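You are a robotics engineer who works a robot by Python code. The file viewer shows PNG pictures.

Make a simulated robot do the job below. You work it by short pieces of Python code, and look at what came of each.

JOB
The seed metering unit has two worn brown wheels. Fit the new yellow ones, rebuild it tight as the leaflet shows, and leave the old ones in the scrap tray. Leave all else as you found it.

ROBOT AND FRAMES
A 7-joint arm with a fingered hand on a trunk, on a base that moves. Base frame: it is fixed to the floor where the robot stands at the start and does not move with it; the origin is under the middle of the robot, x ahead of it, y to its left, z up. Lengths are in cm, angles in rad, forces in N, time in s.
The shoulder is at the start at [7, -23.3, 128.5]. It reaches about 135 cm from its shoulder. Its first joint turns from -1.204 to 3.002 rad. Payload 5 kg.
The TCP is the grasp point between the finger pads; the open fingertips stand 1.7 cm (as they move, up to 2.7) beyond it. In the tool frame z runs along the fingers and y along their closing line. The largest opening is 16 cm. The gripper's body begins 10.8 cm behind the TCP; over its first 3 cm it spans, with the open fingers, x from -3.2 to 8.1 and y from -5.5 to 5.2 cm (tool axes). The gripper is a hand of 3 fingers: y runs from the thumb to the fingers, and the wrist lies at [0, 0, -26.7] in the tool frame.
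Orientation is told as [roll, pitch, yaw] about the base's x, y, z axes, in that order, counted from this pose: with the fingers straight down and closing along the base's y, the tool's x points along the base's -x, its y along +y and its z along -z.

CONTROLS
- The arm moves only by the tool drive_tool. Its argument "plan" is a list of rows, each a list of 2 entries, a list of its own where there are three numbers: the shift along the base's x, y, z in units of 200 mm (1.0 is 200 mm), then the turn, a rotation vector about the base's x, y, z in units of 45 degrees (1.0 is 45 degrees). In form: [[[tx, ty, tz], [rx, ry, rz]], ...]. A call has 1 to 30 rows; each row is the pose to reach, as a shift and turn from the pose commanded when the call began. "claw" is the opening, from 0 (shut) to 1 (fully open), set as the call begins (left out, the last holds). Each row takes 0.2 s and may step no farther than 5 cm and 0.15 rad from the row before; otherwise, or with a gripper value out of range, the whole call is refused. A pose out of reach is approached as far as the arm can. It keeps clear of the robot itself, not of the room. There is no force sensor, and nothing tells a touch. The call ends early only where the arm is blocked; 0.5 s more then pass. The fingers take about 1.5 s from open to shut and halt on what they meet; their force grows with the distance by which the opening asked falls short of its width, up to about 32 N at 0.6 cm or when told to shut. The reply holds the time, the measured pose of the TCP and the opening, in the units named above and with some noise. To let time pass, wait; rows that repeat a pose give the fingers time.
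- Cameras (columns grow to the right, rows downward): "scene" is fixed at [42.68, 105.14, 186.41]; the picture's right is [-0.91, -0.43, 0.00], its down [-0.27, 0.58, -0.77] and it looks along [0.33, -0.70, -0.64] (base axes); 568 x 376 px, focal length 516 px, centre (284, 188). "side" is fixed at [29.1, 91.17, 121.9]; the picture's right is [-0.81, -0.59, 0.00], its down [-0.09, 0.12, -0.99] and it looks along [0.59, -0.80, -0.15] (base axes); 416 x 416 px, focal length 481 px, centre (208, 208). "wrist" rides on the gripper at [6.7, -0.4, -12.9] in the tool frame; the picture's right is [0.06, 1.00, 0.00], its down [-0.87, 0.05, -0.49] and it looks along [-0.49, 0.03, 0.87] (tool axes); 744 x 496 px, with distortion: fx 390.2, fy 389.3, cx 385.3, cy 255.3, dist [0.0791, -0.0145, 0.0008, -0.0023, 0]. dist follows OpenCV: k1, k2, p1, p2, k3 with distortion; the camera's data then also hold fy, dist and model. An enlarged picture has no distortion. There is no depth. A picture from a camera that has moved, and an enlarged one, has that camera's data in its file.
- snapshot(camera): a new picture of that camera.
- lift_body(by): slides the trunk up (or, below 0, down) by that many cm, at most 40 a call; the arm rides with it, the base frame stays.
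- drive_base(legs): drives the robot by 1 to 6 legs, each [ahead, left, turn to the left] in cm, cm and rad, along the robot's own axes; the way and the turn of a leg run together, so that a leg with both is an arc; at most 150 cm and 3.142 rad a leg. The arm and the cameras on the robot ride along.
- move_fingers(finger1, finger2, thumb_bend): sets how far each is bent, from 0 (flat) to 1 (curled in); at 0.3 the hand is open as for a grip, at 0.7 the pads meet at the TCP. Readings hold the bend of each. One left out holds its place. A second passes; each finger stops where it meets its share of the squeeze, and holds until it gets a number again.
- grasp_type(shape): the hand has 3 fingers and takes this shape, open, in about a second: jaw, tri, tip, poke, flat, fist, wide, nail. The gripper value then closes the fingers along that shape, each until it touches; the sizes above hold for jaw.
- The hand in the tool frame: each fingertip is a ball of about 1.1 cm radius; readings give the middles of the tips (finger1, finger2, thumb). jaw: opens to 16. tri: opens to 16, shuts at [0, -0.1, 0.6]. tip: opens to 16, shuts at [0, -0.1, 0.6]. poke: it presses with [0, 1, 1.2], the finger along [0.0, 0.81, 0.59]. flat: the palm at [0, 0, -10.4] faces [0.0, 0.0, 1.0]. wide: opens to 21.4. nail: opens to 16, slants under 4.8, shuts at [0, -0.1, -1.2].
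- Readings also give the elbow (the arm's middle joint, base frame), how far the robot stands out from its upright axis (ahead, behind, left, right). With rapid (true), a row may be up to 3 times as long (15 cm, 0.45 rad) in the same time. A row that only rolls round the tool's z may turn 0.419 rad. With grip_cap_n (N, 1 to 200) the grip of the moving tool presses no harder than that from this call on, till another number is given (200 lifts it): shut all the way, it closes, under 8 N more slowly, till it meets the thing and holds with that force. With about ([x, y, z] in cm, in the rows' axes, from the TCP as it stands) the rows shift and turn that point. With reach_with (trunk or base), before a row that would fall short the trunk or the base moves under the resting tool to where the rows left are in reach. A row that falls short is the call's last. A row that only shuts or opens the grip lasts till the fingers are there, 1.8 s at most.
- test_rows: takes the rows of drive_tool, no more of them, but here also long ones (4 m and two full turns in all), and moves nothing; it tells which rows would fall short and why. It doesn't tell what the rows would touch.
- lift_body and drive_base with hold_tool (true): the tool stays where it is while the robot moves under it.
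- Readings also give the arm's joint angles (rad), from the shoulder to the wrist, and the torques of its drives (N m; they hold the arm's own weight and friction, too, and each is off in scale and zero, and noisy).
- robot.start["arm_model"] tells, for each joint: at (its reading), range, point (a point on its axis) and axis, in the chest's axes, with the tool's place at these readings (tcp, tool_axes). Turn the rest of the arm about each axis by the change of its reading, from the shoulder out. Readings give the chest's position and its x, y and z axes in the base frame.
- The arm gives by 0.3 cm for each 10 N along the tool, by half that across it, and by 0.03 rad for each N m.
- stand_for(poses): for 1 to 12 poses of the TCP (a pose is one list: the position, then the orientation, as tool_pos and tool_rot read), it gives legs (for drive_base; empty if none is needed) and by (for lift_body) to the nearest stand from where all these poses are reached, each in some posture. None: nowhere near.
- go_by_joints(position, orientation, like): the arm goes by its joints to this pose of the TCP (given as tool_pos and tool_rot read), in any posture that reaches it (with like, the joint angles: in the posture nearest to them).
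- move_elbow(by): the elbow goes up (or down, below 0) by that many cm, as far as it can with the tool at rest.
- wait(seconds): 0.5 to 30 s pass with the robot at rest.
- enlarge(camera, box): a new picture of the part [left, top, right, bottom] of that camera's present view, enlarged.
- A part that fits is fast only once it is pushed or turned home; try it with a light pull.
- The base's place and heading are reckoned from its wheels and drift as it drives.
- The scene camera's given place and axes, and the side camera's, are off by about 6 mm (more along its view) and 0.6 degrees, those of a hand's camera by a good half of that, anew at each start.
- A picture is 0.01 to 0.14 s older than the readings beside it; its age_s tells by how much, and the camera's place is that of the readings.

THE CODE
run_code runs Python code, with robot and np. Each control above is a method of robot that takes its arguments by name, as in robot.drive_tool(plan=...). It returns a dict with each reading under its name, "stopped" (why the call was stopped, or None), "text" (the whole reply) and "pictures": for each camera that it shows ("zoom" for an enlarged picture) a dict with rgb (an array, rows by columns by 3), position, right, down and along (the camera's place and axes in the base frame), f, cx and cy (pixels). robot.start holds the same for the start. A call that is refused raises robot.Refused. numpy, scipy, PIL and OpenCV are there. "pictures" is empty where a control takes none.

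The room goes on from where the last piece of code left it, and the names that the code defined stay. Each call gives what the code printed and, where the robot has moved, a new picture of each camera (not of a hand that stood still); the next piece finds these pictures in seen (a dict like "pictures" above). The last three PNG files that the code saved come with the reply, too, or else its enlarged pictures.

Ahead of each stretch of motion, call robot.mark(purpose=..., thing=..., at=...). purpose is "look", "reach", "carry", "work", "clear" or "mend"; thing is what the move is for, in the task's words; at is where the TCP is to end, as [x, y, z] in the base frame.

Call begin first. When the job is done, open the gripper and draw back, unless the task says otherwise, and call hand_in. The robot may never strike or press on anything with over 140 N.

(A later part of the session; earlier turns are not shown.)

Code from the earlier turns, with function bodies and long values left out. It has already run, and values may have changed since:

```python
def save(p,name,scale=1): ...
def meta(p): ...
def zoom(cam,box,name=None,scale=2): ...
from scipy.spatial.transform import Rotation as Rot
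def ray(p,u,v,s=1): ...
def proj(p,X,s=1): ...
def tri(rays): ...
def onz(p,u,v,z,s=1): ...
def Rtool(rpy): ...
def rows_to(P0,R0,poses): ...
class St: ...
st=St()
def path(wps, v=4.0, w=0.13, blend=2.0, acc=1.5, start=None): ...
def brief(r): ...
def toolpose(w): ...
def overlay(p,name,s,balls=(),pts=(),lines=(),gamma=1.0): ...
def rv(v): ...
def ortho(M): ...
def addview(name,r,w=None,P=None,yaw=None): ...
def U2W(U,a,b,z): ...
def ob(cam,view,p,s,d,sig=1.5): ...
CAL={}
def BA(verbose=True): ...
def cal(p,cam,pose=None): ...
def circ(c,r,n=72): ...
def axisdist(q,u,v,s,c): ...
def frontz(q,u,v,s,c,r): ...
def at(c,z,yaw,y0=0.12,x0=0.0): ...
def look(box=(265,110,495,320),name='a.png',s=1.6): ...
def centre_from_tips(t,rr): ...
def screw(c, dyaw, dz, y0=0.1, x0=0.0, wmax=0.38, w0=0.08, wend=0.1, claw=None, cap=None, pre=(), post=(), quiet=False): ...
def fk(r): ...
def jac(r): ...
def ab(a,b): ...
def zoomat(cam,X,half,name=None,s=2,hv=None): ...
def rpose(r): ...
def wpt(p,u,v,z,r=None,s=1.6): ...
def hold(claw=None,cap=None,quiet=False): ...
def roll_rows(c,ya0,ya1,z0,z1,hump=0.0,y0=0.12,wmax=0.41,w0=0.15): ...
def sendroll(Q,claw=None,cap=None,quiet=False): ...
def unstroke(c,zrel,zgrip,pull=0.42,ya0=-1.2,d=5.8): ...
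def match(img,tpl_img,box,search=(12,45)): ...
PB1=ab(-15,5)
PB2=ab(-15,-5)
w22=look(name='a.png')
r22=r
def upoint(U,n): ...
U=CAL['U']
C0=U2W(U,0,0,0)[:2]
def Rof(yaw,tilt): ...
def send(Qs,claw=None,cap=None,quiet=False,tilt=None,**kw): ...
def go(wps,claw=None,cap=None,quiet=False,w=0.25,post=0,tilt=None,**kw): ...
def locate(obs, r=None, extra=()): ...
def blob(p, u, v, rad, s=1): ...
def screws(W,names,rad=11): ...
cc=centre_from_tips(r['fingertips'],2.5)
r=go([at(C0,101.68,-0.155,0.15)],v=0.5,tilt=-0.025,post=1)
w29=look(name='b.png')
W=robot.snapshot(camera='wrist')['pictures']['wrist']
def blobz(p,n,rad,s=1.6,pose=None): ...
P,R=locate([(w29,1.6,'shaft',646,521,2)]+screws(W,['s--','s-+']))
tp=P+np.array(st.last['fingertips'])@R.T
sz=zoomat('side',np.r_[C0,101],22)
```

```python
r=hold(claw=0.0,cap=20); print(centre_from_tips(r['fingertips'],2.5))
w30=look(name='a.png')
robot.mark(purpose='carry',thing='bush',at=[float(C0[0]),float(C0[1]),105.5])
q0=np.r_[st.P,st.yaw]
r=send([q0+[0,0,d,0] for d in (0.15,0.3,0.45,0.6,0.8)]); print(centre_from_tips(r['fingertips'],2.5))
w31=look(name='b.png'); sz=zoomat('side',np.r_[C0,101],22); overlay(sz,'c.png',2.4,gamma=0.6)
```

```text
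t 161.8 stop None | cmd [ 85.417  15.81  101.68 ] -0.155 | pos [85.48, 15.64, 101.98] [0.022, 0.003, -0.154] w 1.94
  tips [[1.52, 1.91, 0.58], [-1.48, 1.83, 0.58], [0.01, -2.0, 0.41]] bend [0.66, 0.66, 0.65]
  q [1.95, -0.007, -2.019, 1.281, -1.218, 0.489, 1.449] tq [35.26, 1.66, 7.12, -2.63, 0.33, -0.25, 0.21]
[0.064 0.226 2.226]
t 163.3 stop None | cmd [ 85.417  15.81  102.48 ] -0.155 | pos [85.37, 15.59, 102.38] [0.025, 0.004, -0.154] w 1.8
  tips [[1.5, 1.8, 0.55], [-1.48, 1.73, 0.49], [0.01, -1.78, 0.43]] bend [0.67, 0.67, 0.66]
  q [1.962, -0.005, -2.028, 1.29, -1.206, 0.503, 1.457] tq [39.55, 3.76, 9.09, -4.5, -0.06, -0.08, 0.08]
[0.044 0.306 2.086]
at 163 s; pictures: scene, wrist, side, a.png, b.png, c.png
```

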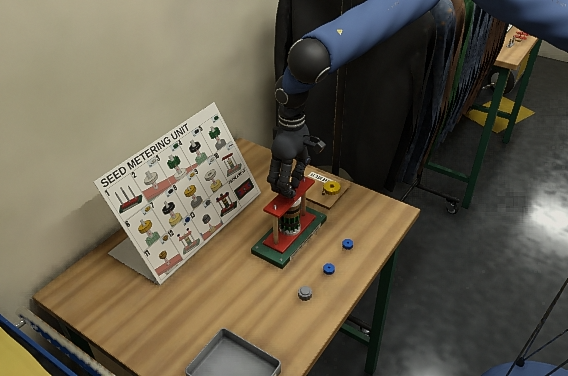

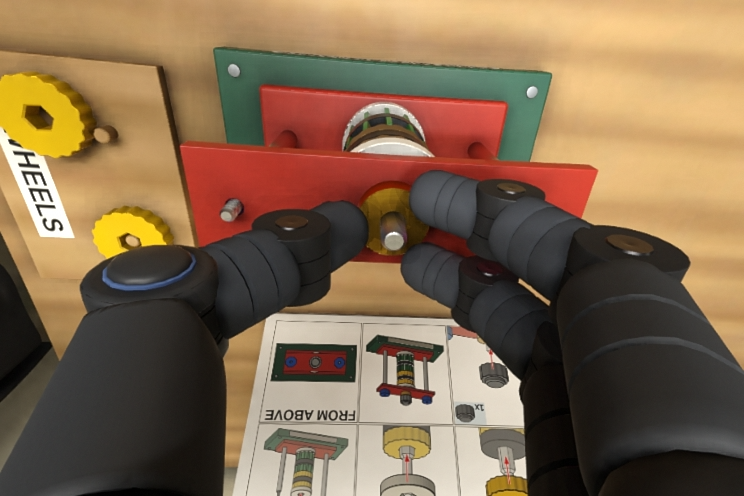

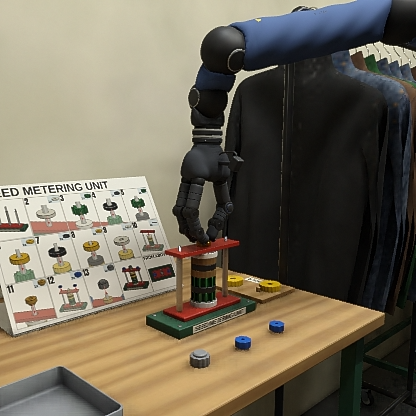

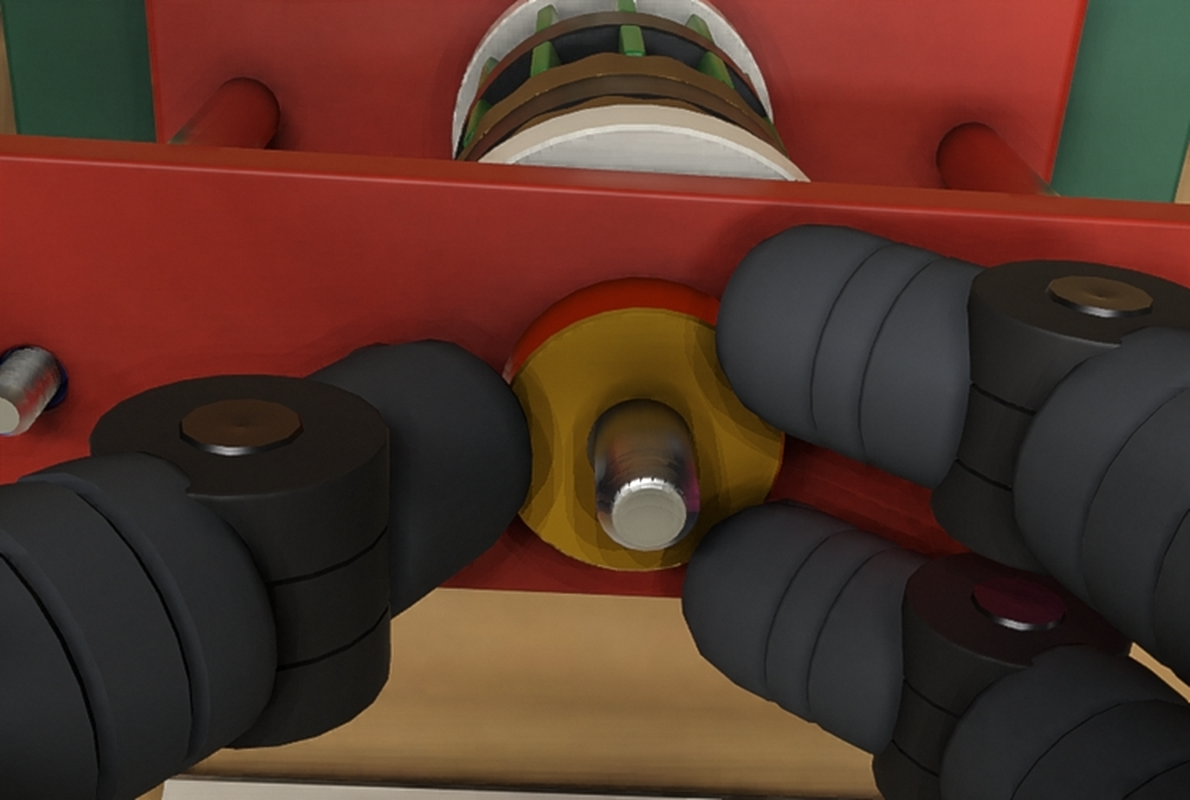

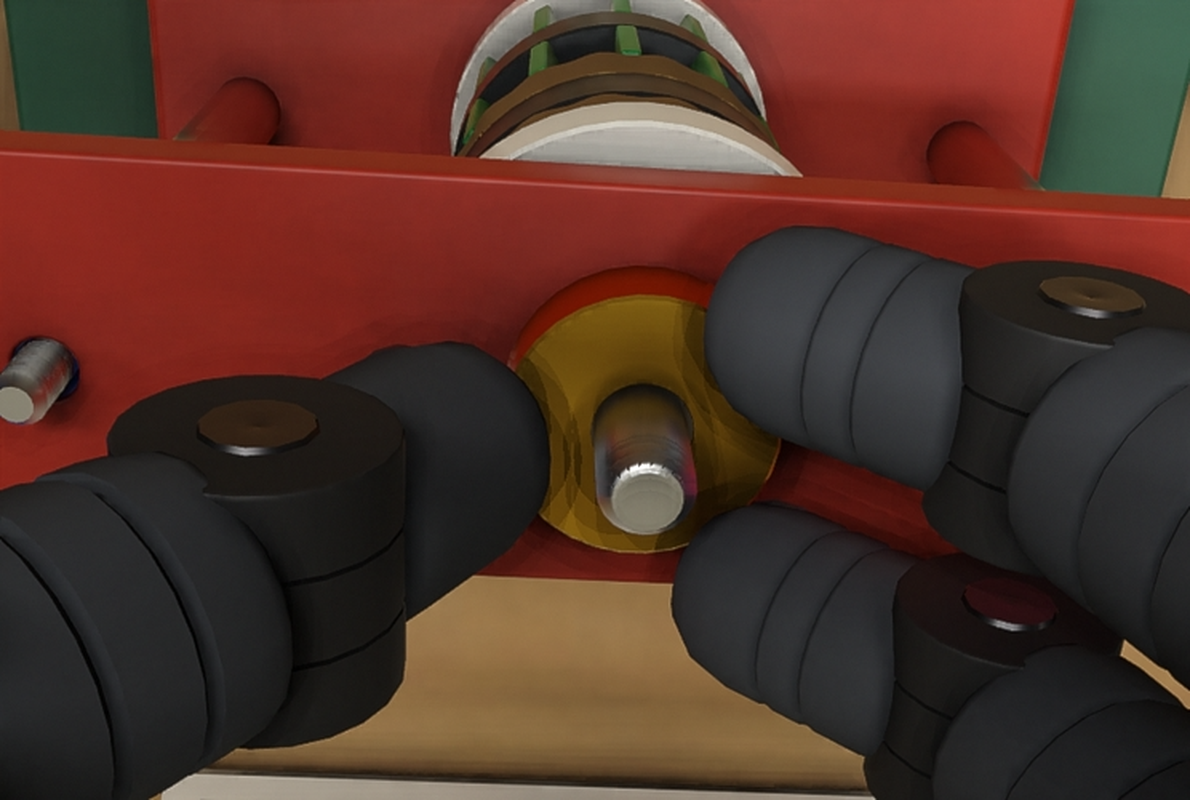

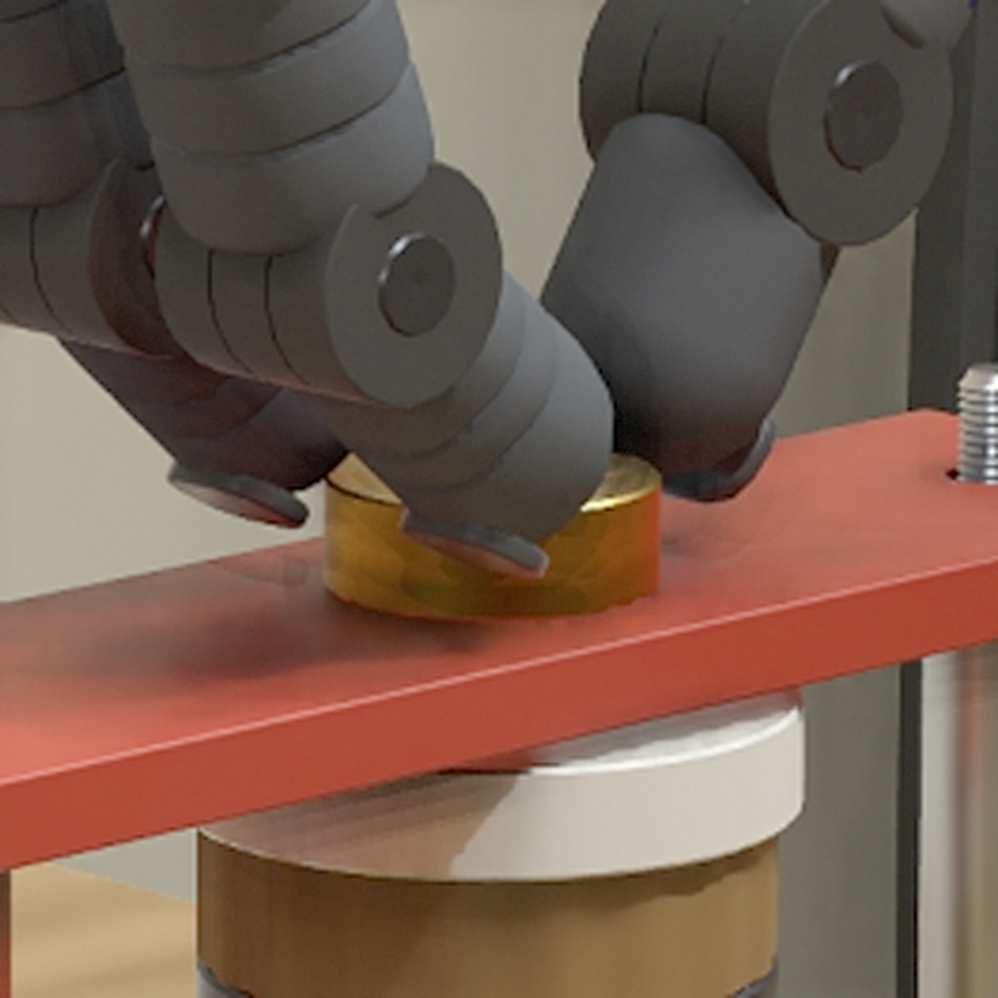

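```python
robot.mark(purpose='reach',thing='top plate with its bush',at=[float(C0[0]),float(C0[1]),100.55])
st.P=st.P+np.array([0.0,-0.08,0.0])
r=go([at(C0,103.0,0.15,0.0),at(C0,103.0,1.2,-0.05),at(C0,102.2,1.416,-0.08),at(C0,100.55,1.416,-0.08)],claw=0.39,v=1.0,blend=0.3,tilt=-0.015)
w32=look(name='b.png'); s32=zoomat('side',np.r_[C0,100.5],40,'c.png',2.2)
```

```text
t 166.1 stop None | cmd [ 85.361  15.971 100.55 ] 1.416 | pos [85.57, 16.02, 100.43] [0.022, -0.001, 1.413] w 6.15
  tips [[1.53, 4.11, 0.57], [-1.53, 4.07, 0.74], [-0.03, -4.33, 0.6]] bend [0.55, 0.55, 0.55]
  q [2.04, -0.086, -2.241, 1.299, -0.99, 0.648, 0.0] tq [40.83, 8.55, 7.07, -6.22, -0.14, -0.36, 0.07]
at 166 s; pictures: scene, wrist, side, b.png, c.png
```

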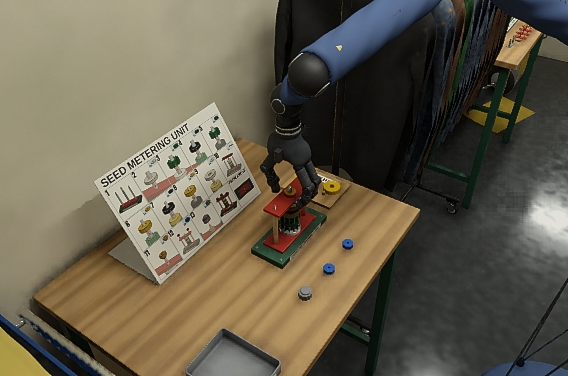

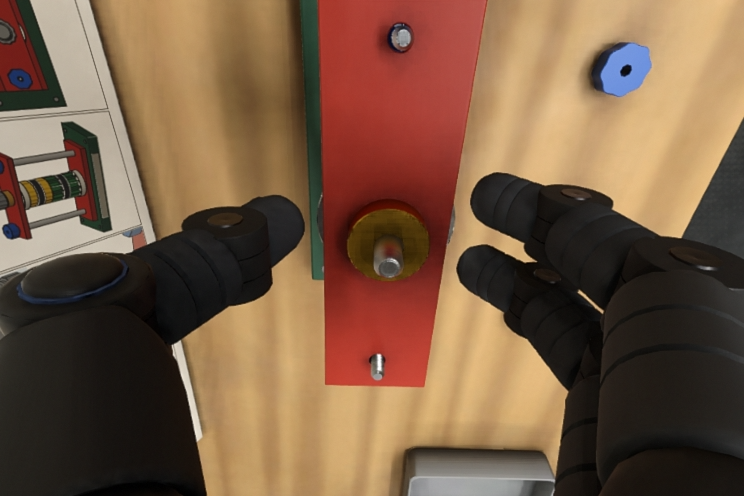

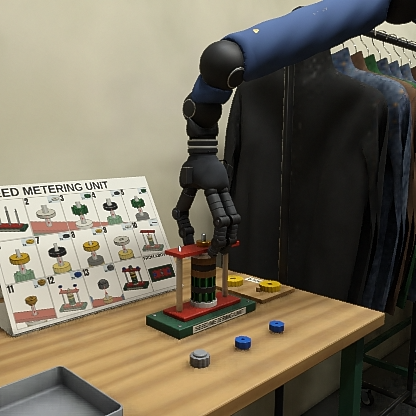

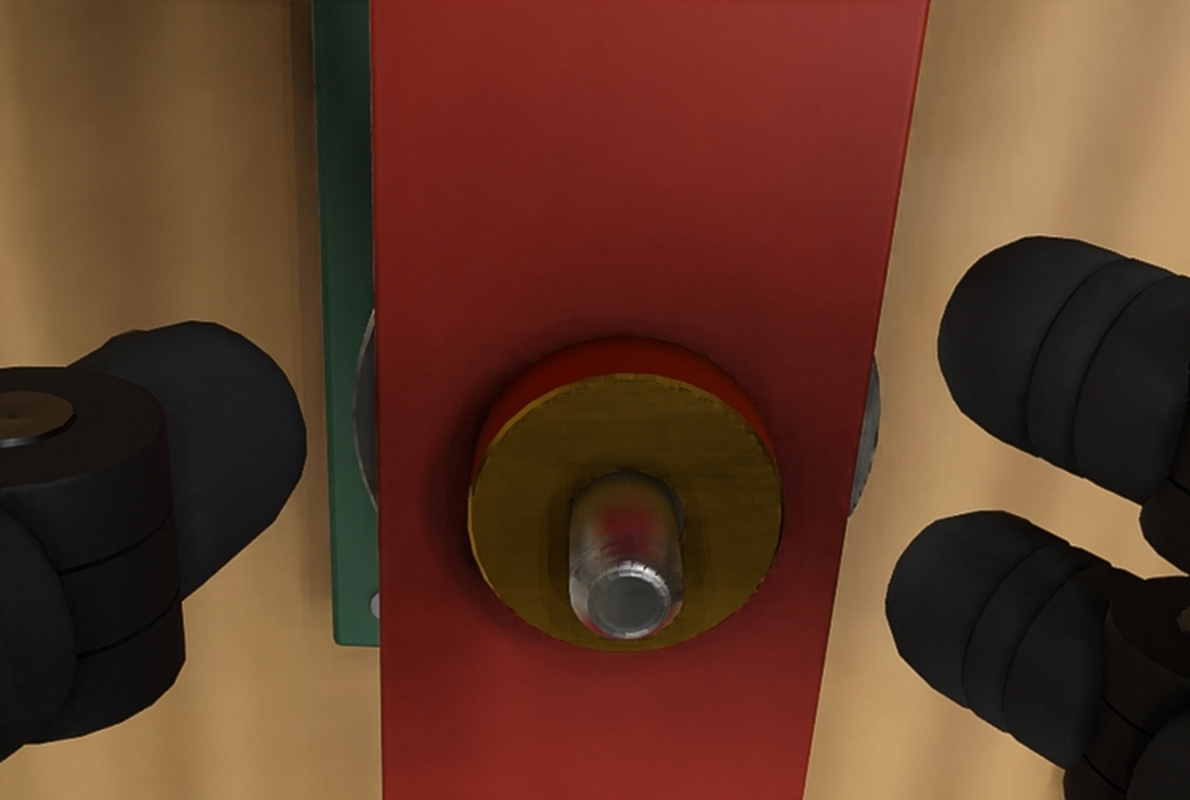

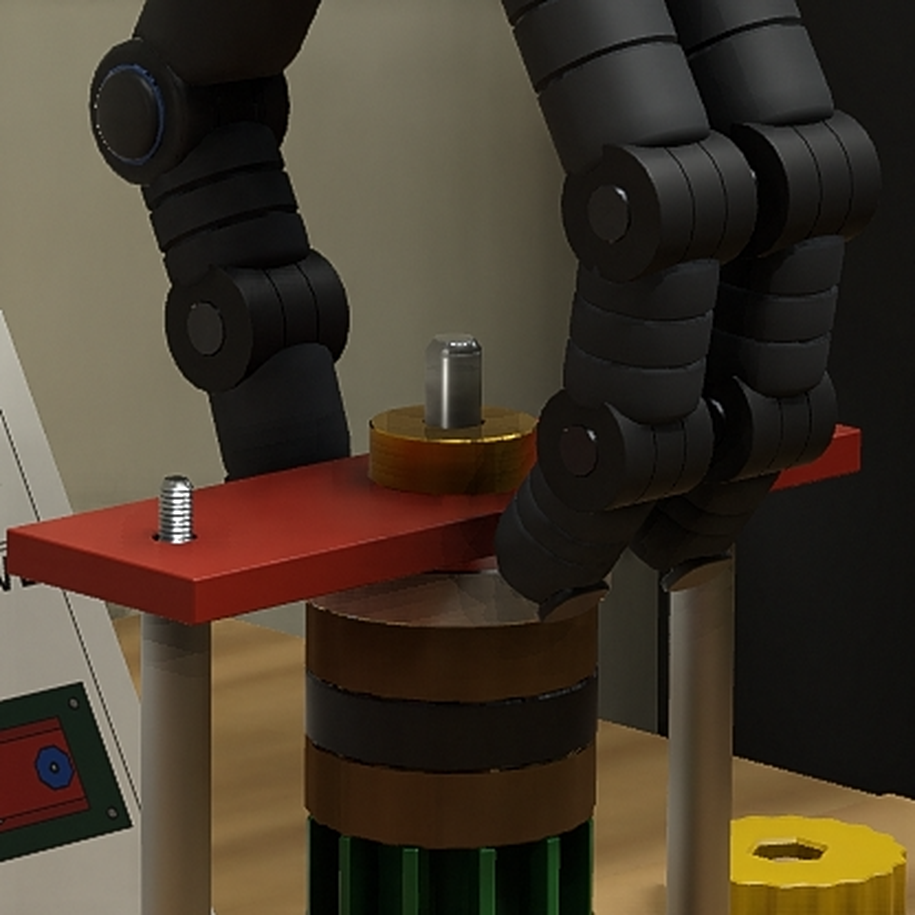

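```python
W=seen['wrist']
P,R=locate([(w32,1.6,'shaft',628,605,2),(W,1,'stud-',401,39,1),(W,1,'stud+',377,375.5,1)])
print('plate centre in tool',R.T@(np.r_[C0,99.85]-P),'tips',P+np.array(st.last['fingertips'])@R.T)
print(Rot.from_matrix(R@np.diag([-1,1,-1.])).as_euler('xyz'))
```

```text
located [ 85.416  15.926 100.516] sd [0.014 0.022 0.041] res [-0.9 -0.6  1.1  0.2  0.6  1.1]
plate centre in tool [-0.035 -0.033  0.665] tips [[ 81.105  15.066 100.035]
 [ 81.624  18.082  99.869]
 [ 89.683  15.276  99.82 ]]
[ 0.022 -0.002  1.412]
at 166 s; pictures: none, as the robot has not moved
```

```python
st.P=P.copy()
r=hold(claw=0.0,cap=22)
w33=look(name='a.png')
robot.mark(purpose='carry',thing='top plate with its bush',at=[float(C0[0]),float(C0[1]),105.5])
q0=np.r_[st.P,st.yaw]
r=send([q0+[0,0,d,0] for d in (0.15,0.35,0.55,0.75)])
w34=look(name='b.png'); s34=zoomat('side',np.r_[C0,100.5],40,'c.png',2.2)
```

```text
t 167.6 stop None | cmd [ 85.416  15.926 100.516] 1.416 | pos [85.57, 16.01, 100.42] [0.02, -0.001, 1.412] w 4.41
  tips [[1.5, 3.26, 0.53], [-1.54, 3.21, 0.64], [-0.02, -3.18, 0.43]] bend [0.59, 0.59, 0.59]
  q [2.04, -0.084, -2.241, 1.3, -0.988, 0.646, 0.002] tq [41.33, 7.45, 7.13, -6.67, -0.05, -0.06, 0.15]
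t 168.7 stop None | cmd [ 85.416  15.926 101.266] 1.416 | pos [85.3, 15.95, 101.21] [0.02, -0.001, 1.412] w 4.36
  tips [[1.5, 3.26, 0.53], [-1.54, 3.21, 0.64], [0.05, -3.3, 0.43]] bend [0.59, 0.59, 0.59]
  q [2.049, -0.082, -2.236, 1.306, -0.995, 0.651, 0.002] tq [40.49, 7.24, 7.19, -6.13, -0.13, 0.3, 0.13]
at 169 s; pictures: scene, wrist, side, a.png, b.png, c.png
```

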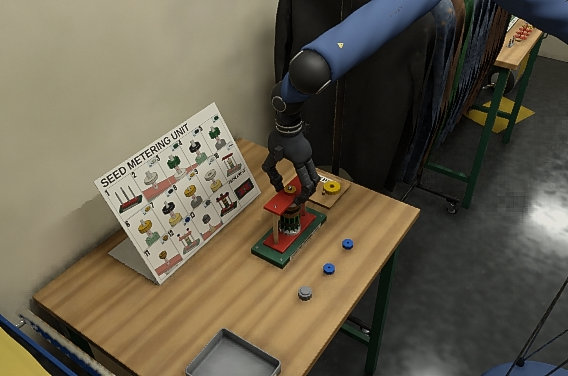

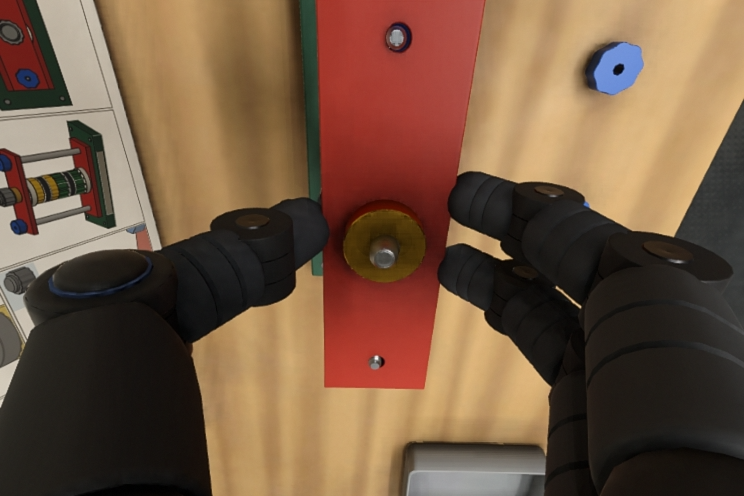

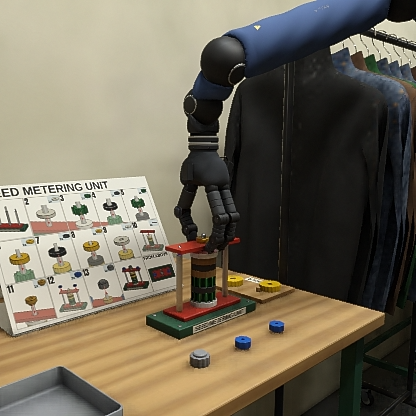

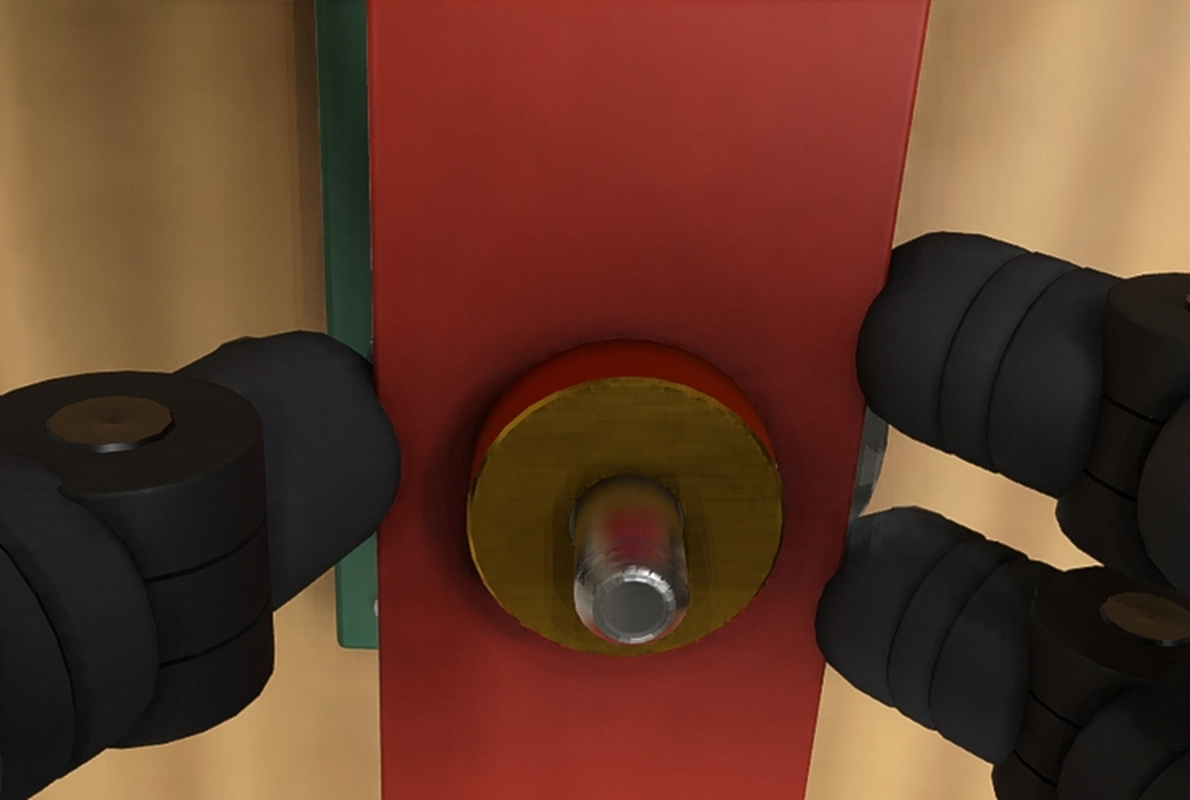

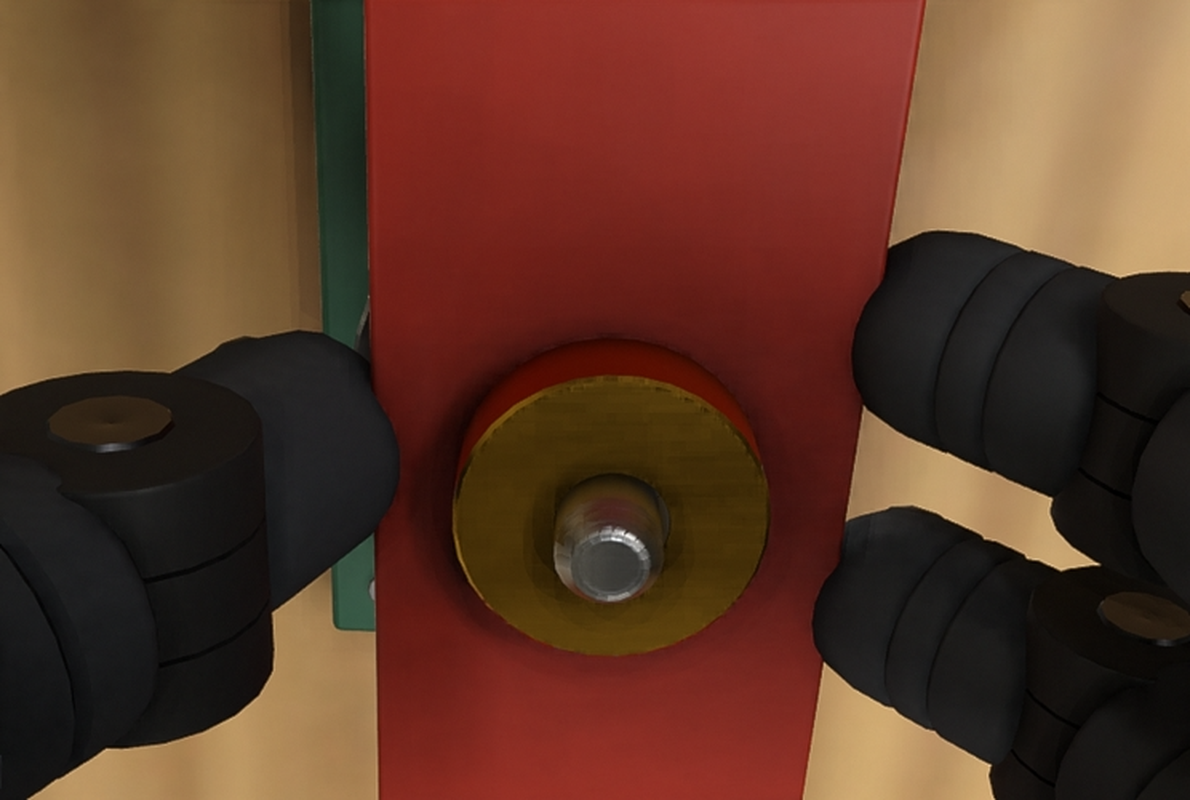

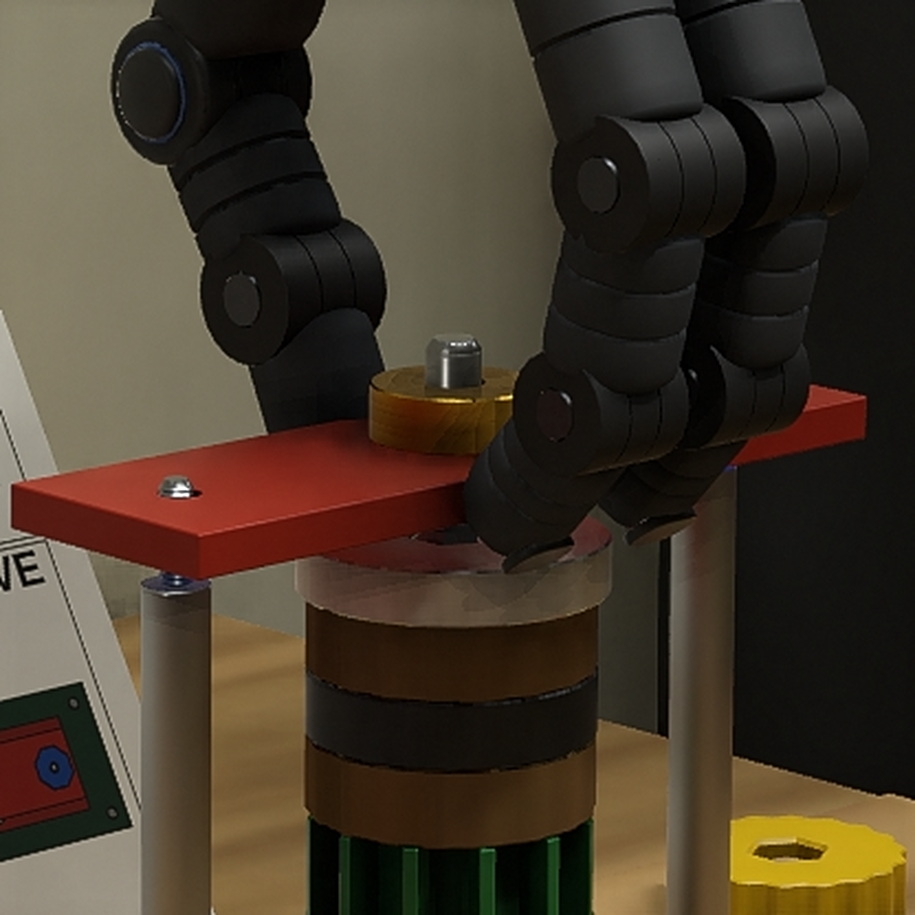

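```python
B2=onz(cal(w22,'wrist',rpose(r22)),620,458,86.77,1.6)[:2]; B1=CAL['F']['b18'][:2]; print(B1,B2,PB1,PB2)
PP=(PB1+PB2)/2
robot.mark(purpose='carry',thing='top plate with its bush',at=[float(PP[0]),float(PP[1]),87.8])
r=go([(st.P[0],st.P[1],103.5,1.416),(st.P[0],st.P[1],107,1.416),at(ab(-12,0),105,1.416,0),at(PP,92,1.416,0),at(PP,88.0,1.416,0)],v=[0.8,1.5,3,3,1.2],blend=[0,2,4,2])
w35=look(name='b.png'); s35=zoomat('side',np.r_[PP,87],55,'c.png',2.2)
sh1=zoomat('side',np.r_[C0,100],25,'a.png',2.2)
```

```text
[71.384 23.122] [70.012 12.844] [71.4   23.227] [69.856 13.347]
t 172.5 stop None | cmd [70.628 18.287 88.   ] 1.416 | pos [70.57, 18.5, 87.89] [0.022, -0.001, 1.412] w 4.35
  tips [[1.5, 3.26, 0.53], [-1.54, 3.21, 0.64], [0.05, -3.3, 0.43]] bend [0.59, 0.6, 0.59]
  q [1.934, -0.051, -2.159, 1.639, -0.937, 0.339, 0.272] tq [38.86, 6.53, 10.34, -3.23, -0.14, -0.43, 0.19]
at 173 s; pictures: scene, wrist, side, b.png, c.png, a.png
```

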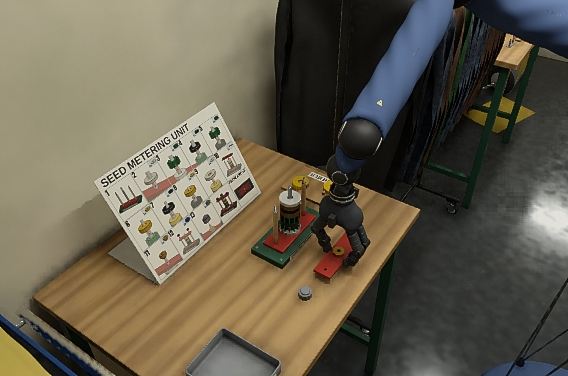

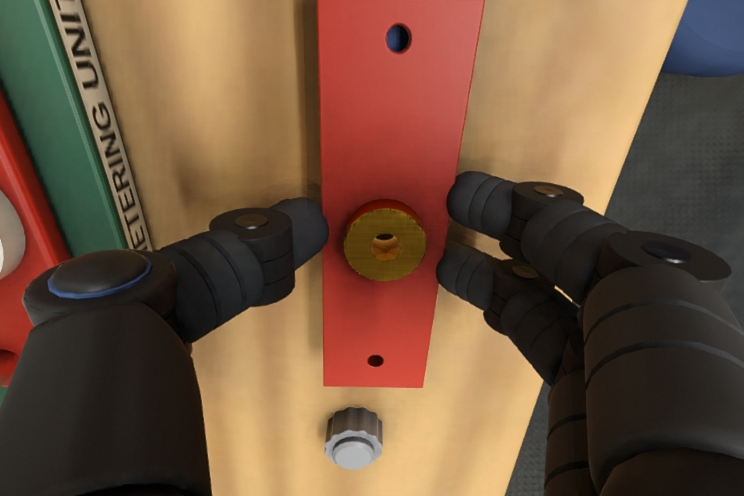

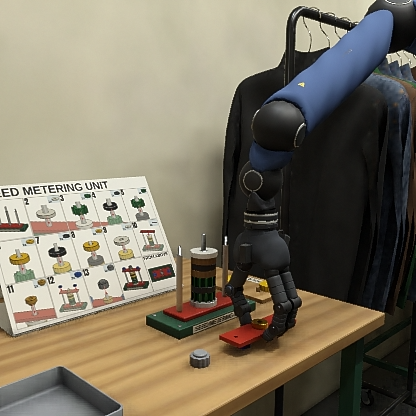

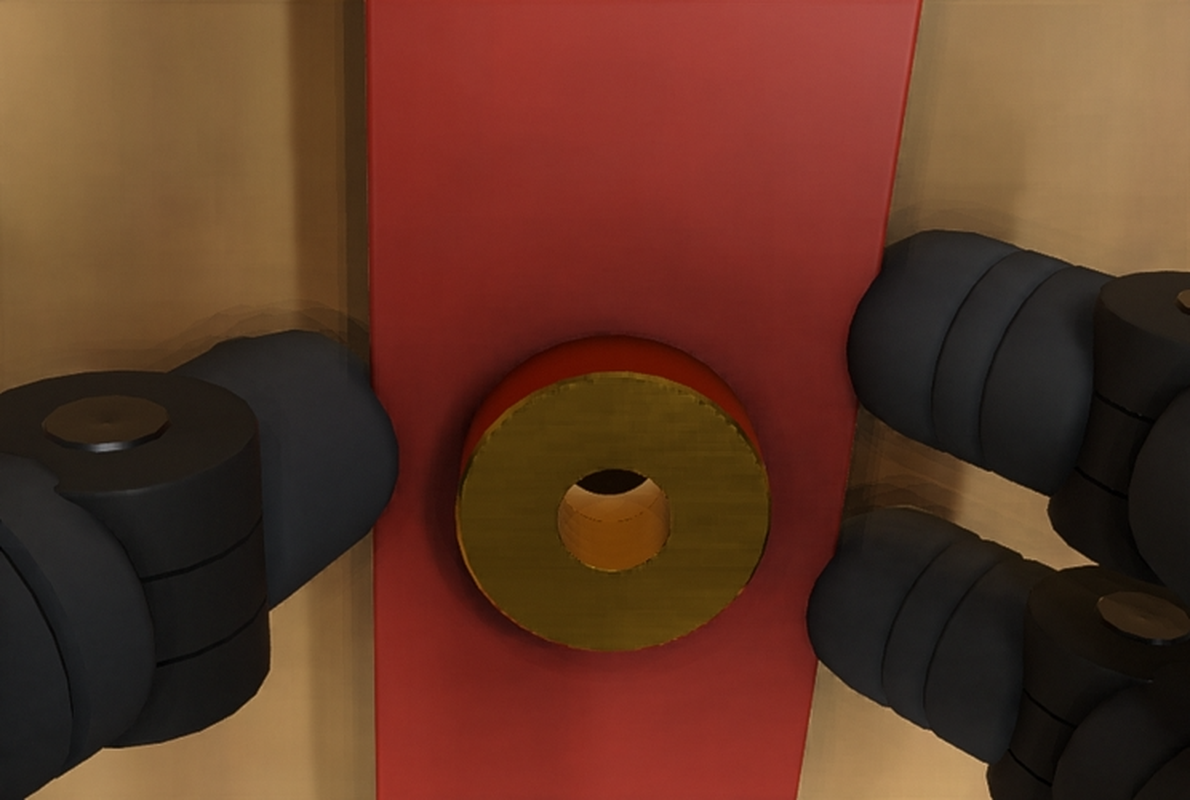

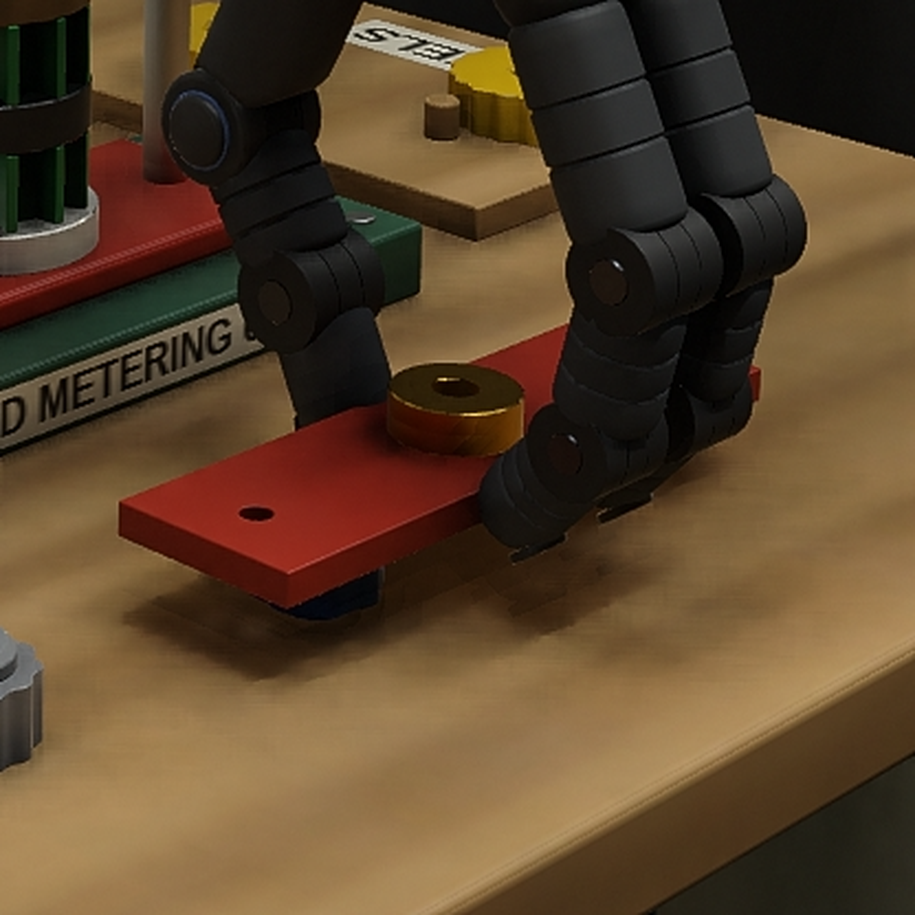

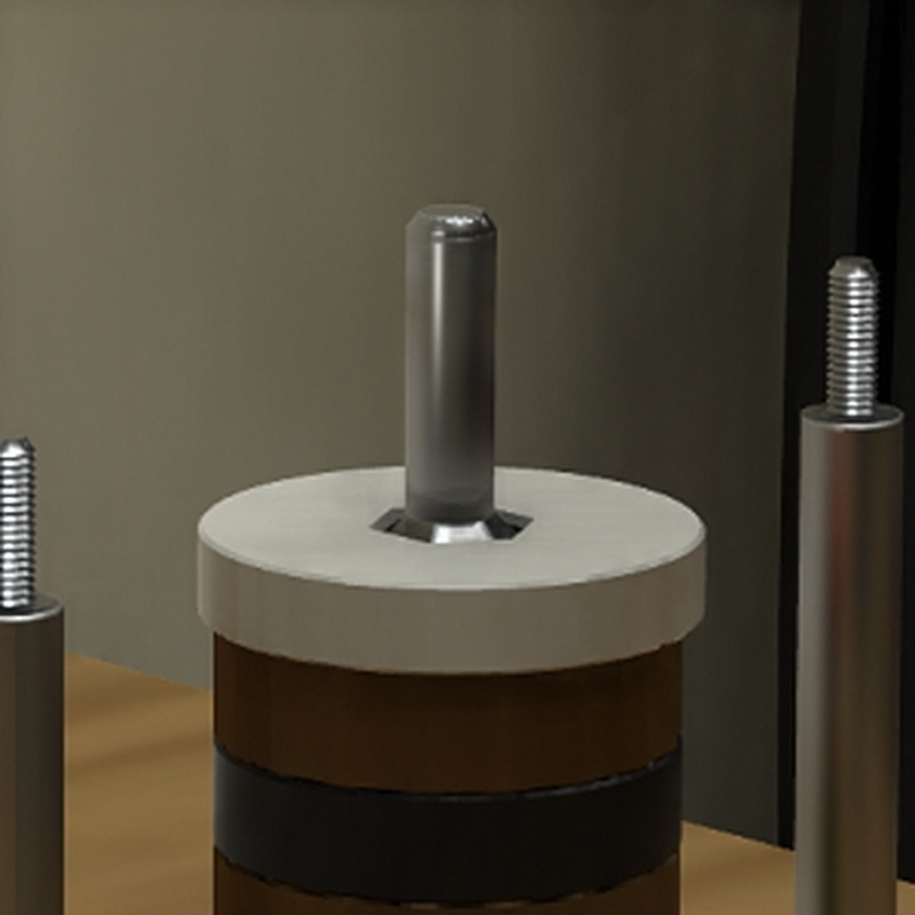

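```python
pose=rpose(st.last); W35=seen['wrist']
X,e=tri([ray(cal(W35,'wrist',pose),375.3,360.3),ray(cal(s35,'side'),256,513,2.2)]); print('hole top',X,'gap',X[2]-0.73-86.77)
q=cal(sh1,'side'); print('white',[frontz(q,452,v,2.2,C0,2.75) for v in (588,673)],'stack',[frontz(q,448,v,2.2,C0,2.6) for v in (797,903)], axisdist(q,197,560,2.2,C0),axisdist(q,707,560,2.2,C0),axisdist(q,213,700,2.2,C0),axisdist(q,683,700,2.2,C0),axisdist(q,406,400,2.2,C0),axisdist(q,496,400,2.2,C0))
r=send([np.r_[st.P,st.yaw]+[0,-0.1,-0.2,0]],quiet=True)
robot.mark(purpose='clear',thing='top plate with its bush',at=[float(PP[0]),float(PP[1]),92])
r=hold(claw=0.42); r36=r; w36=look(name='a.png'); W36=robot.snapshot(camera='wrist')['pictures']['wrist']
robot.mark(purpose='reach',thing='white washer',at=[float(C0[0]),float(C0[1]),99.3])
r=go([(st.P[0],st.P[1],100,1.416),at(ab(-7,0),108,1.416),at(C0,106,1.416),at(C0,99.28,1.416,0.05)],v=[3,4,3,1.8],blend=[4,4,2])
w37=look(name='b.png'); s37=zoomat('side',np.r_[C0,99],40,'c.png',2.2)
```

```text
hole top [71.714 24.882 87.65 ] gap 0.14975833797149107
white [99.15, 98.22] stack [96.81, 95.64] (2.769, 98.78) (-2.835, 98.82) (2.589, 97.2) (-2.588, 97.23) (0.484, 100.58) (-0.503, 100.58)
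t 174.3 stop None | cmd [70.628 18.187 87.8  ] 1.416 | pos [70.61, 18.38, 87.8] [0.022, -0.001, 1.412] w 6.6
  tips [[1.48, 4.3, 0.58], [-1.52, 4.32, 0.54], [0.01, -4.49, 0.5]] bend [0.54, 0.54, 0.53]
  q [1.932, -0.047, -2.161, 1.642, -0.935, 0.333, 0.272] tq [37.84, 5.98, 9.44, -2.41, 0.03, -0.41, 0.11]
t 177.6 stop None | cmd [85.489 15.951 99.28 ] 1.416 | pos [85.39, 16.03, 99.3] [0.016, 0.0, 1.413] w 6.65
  tips [[1.5, 4.33, 0.61], [-1.48, 4.45, 0.64], [0.01, -4.49, 0.5]] bend [0.54, 0.54, 0.53]
  q [2.021, -0.079, -2.224, 1.302, -1.005, 0.618, -0.007] tq [40.62, 8.11, 7.36, -6.01, -0.02, -0.38, 0.18]
at 178 s; pictures: scene, wrist, side, a.png, b.png, c.png
```

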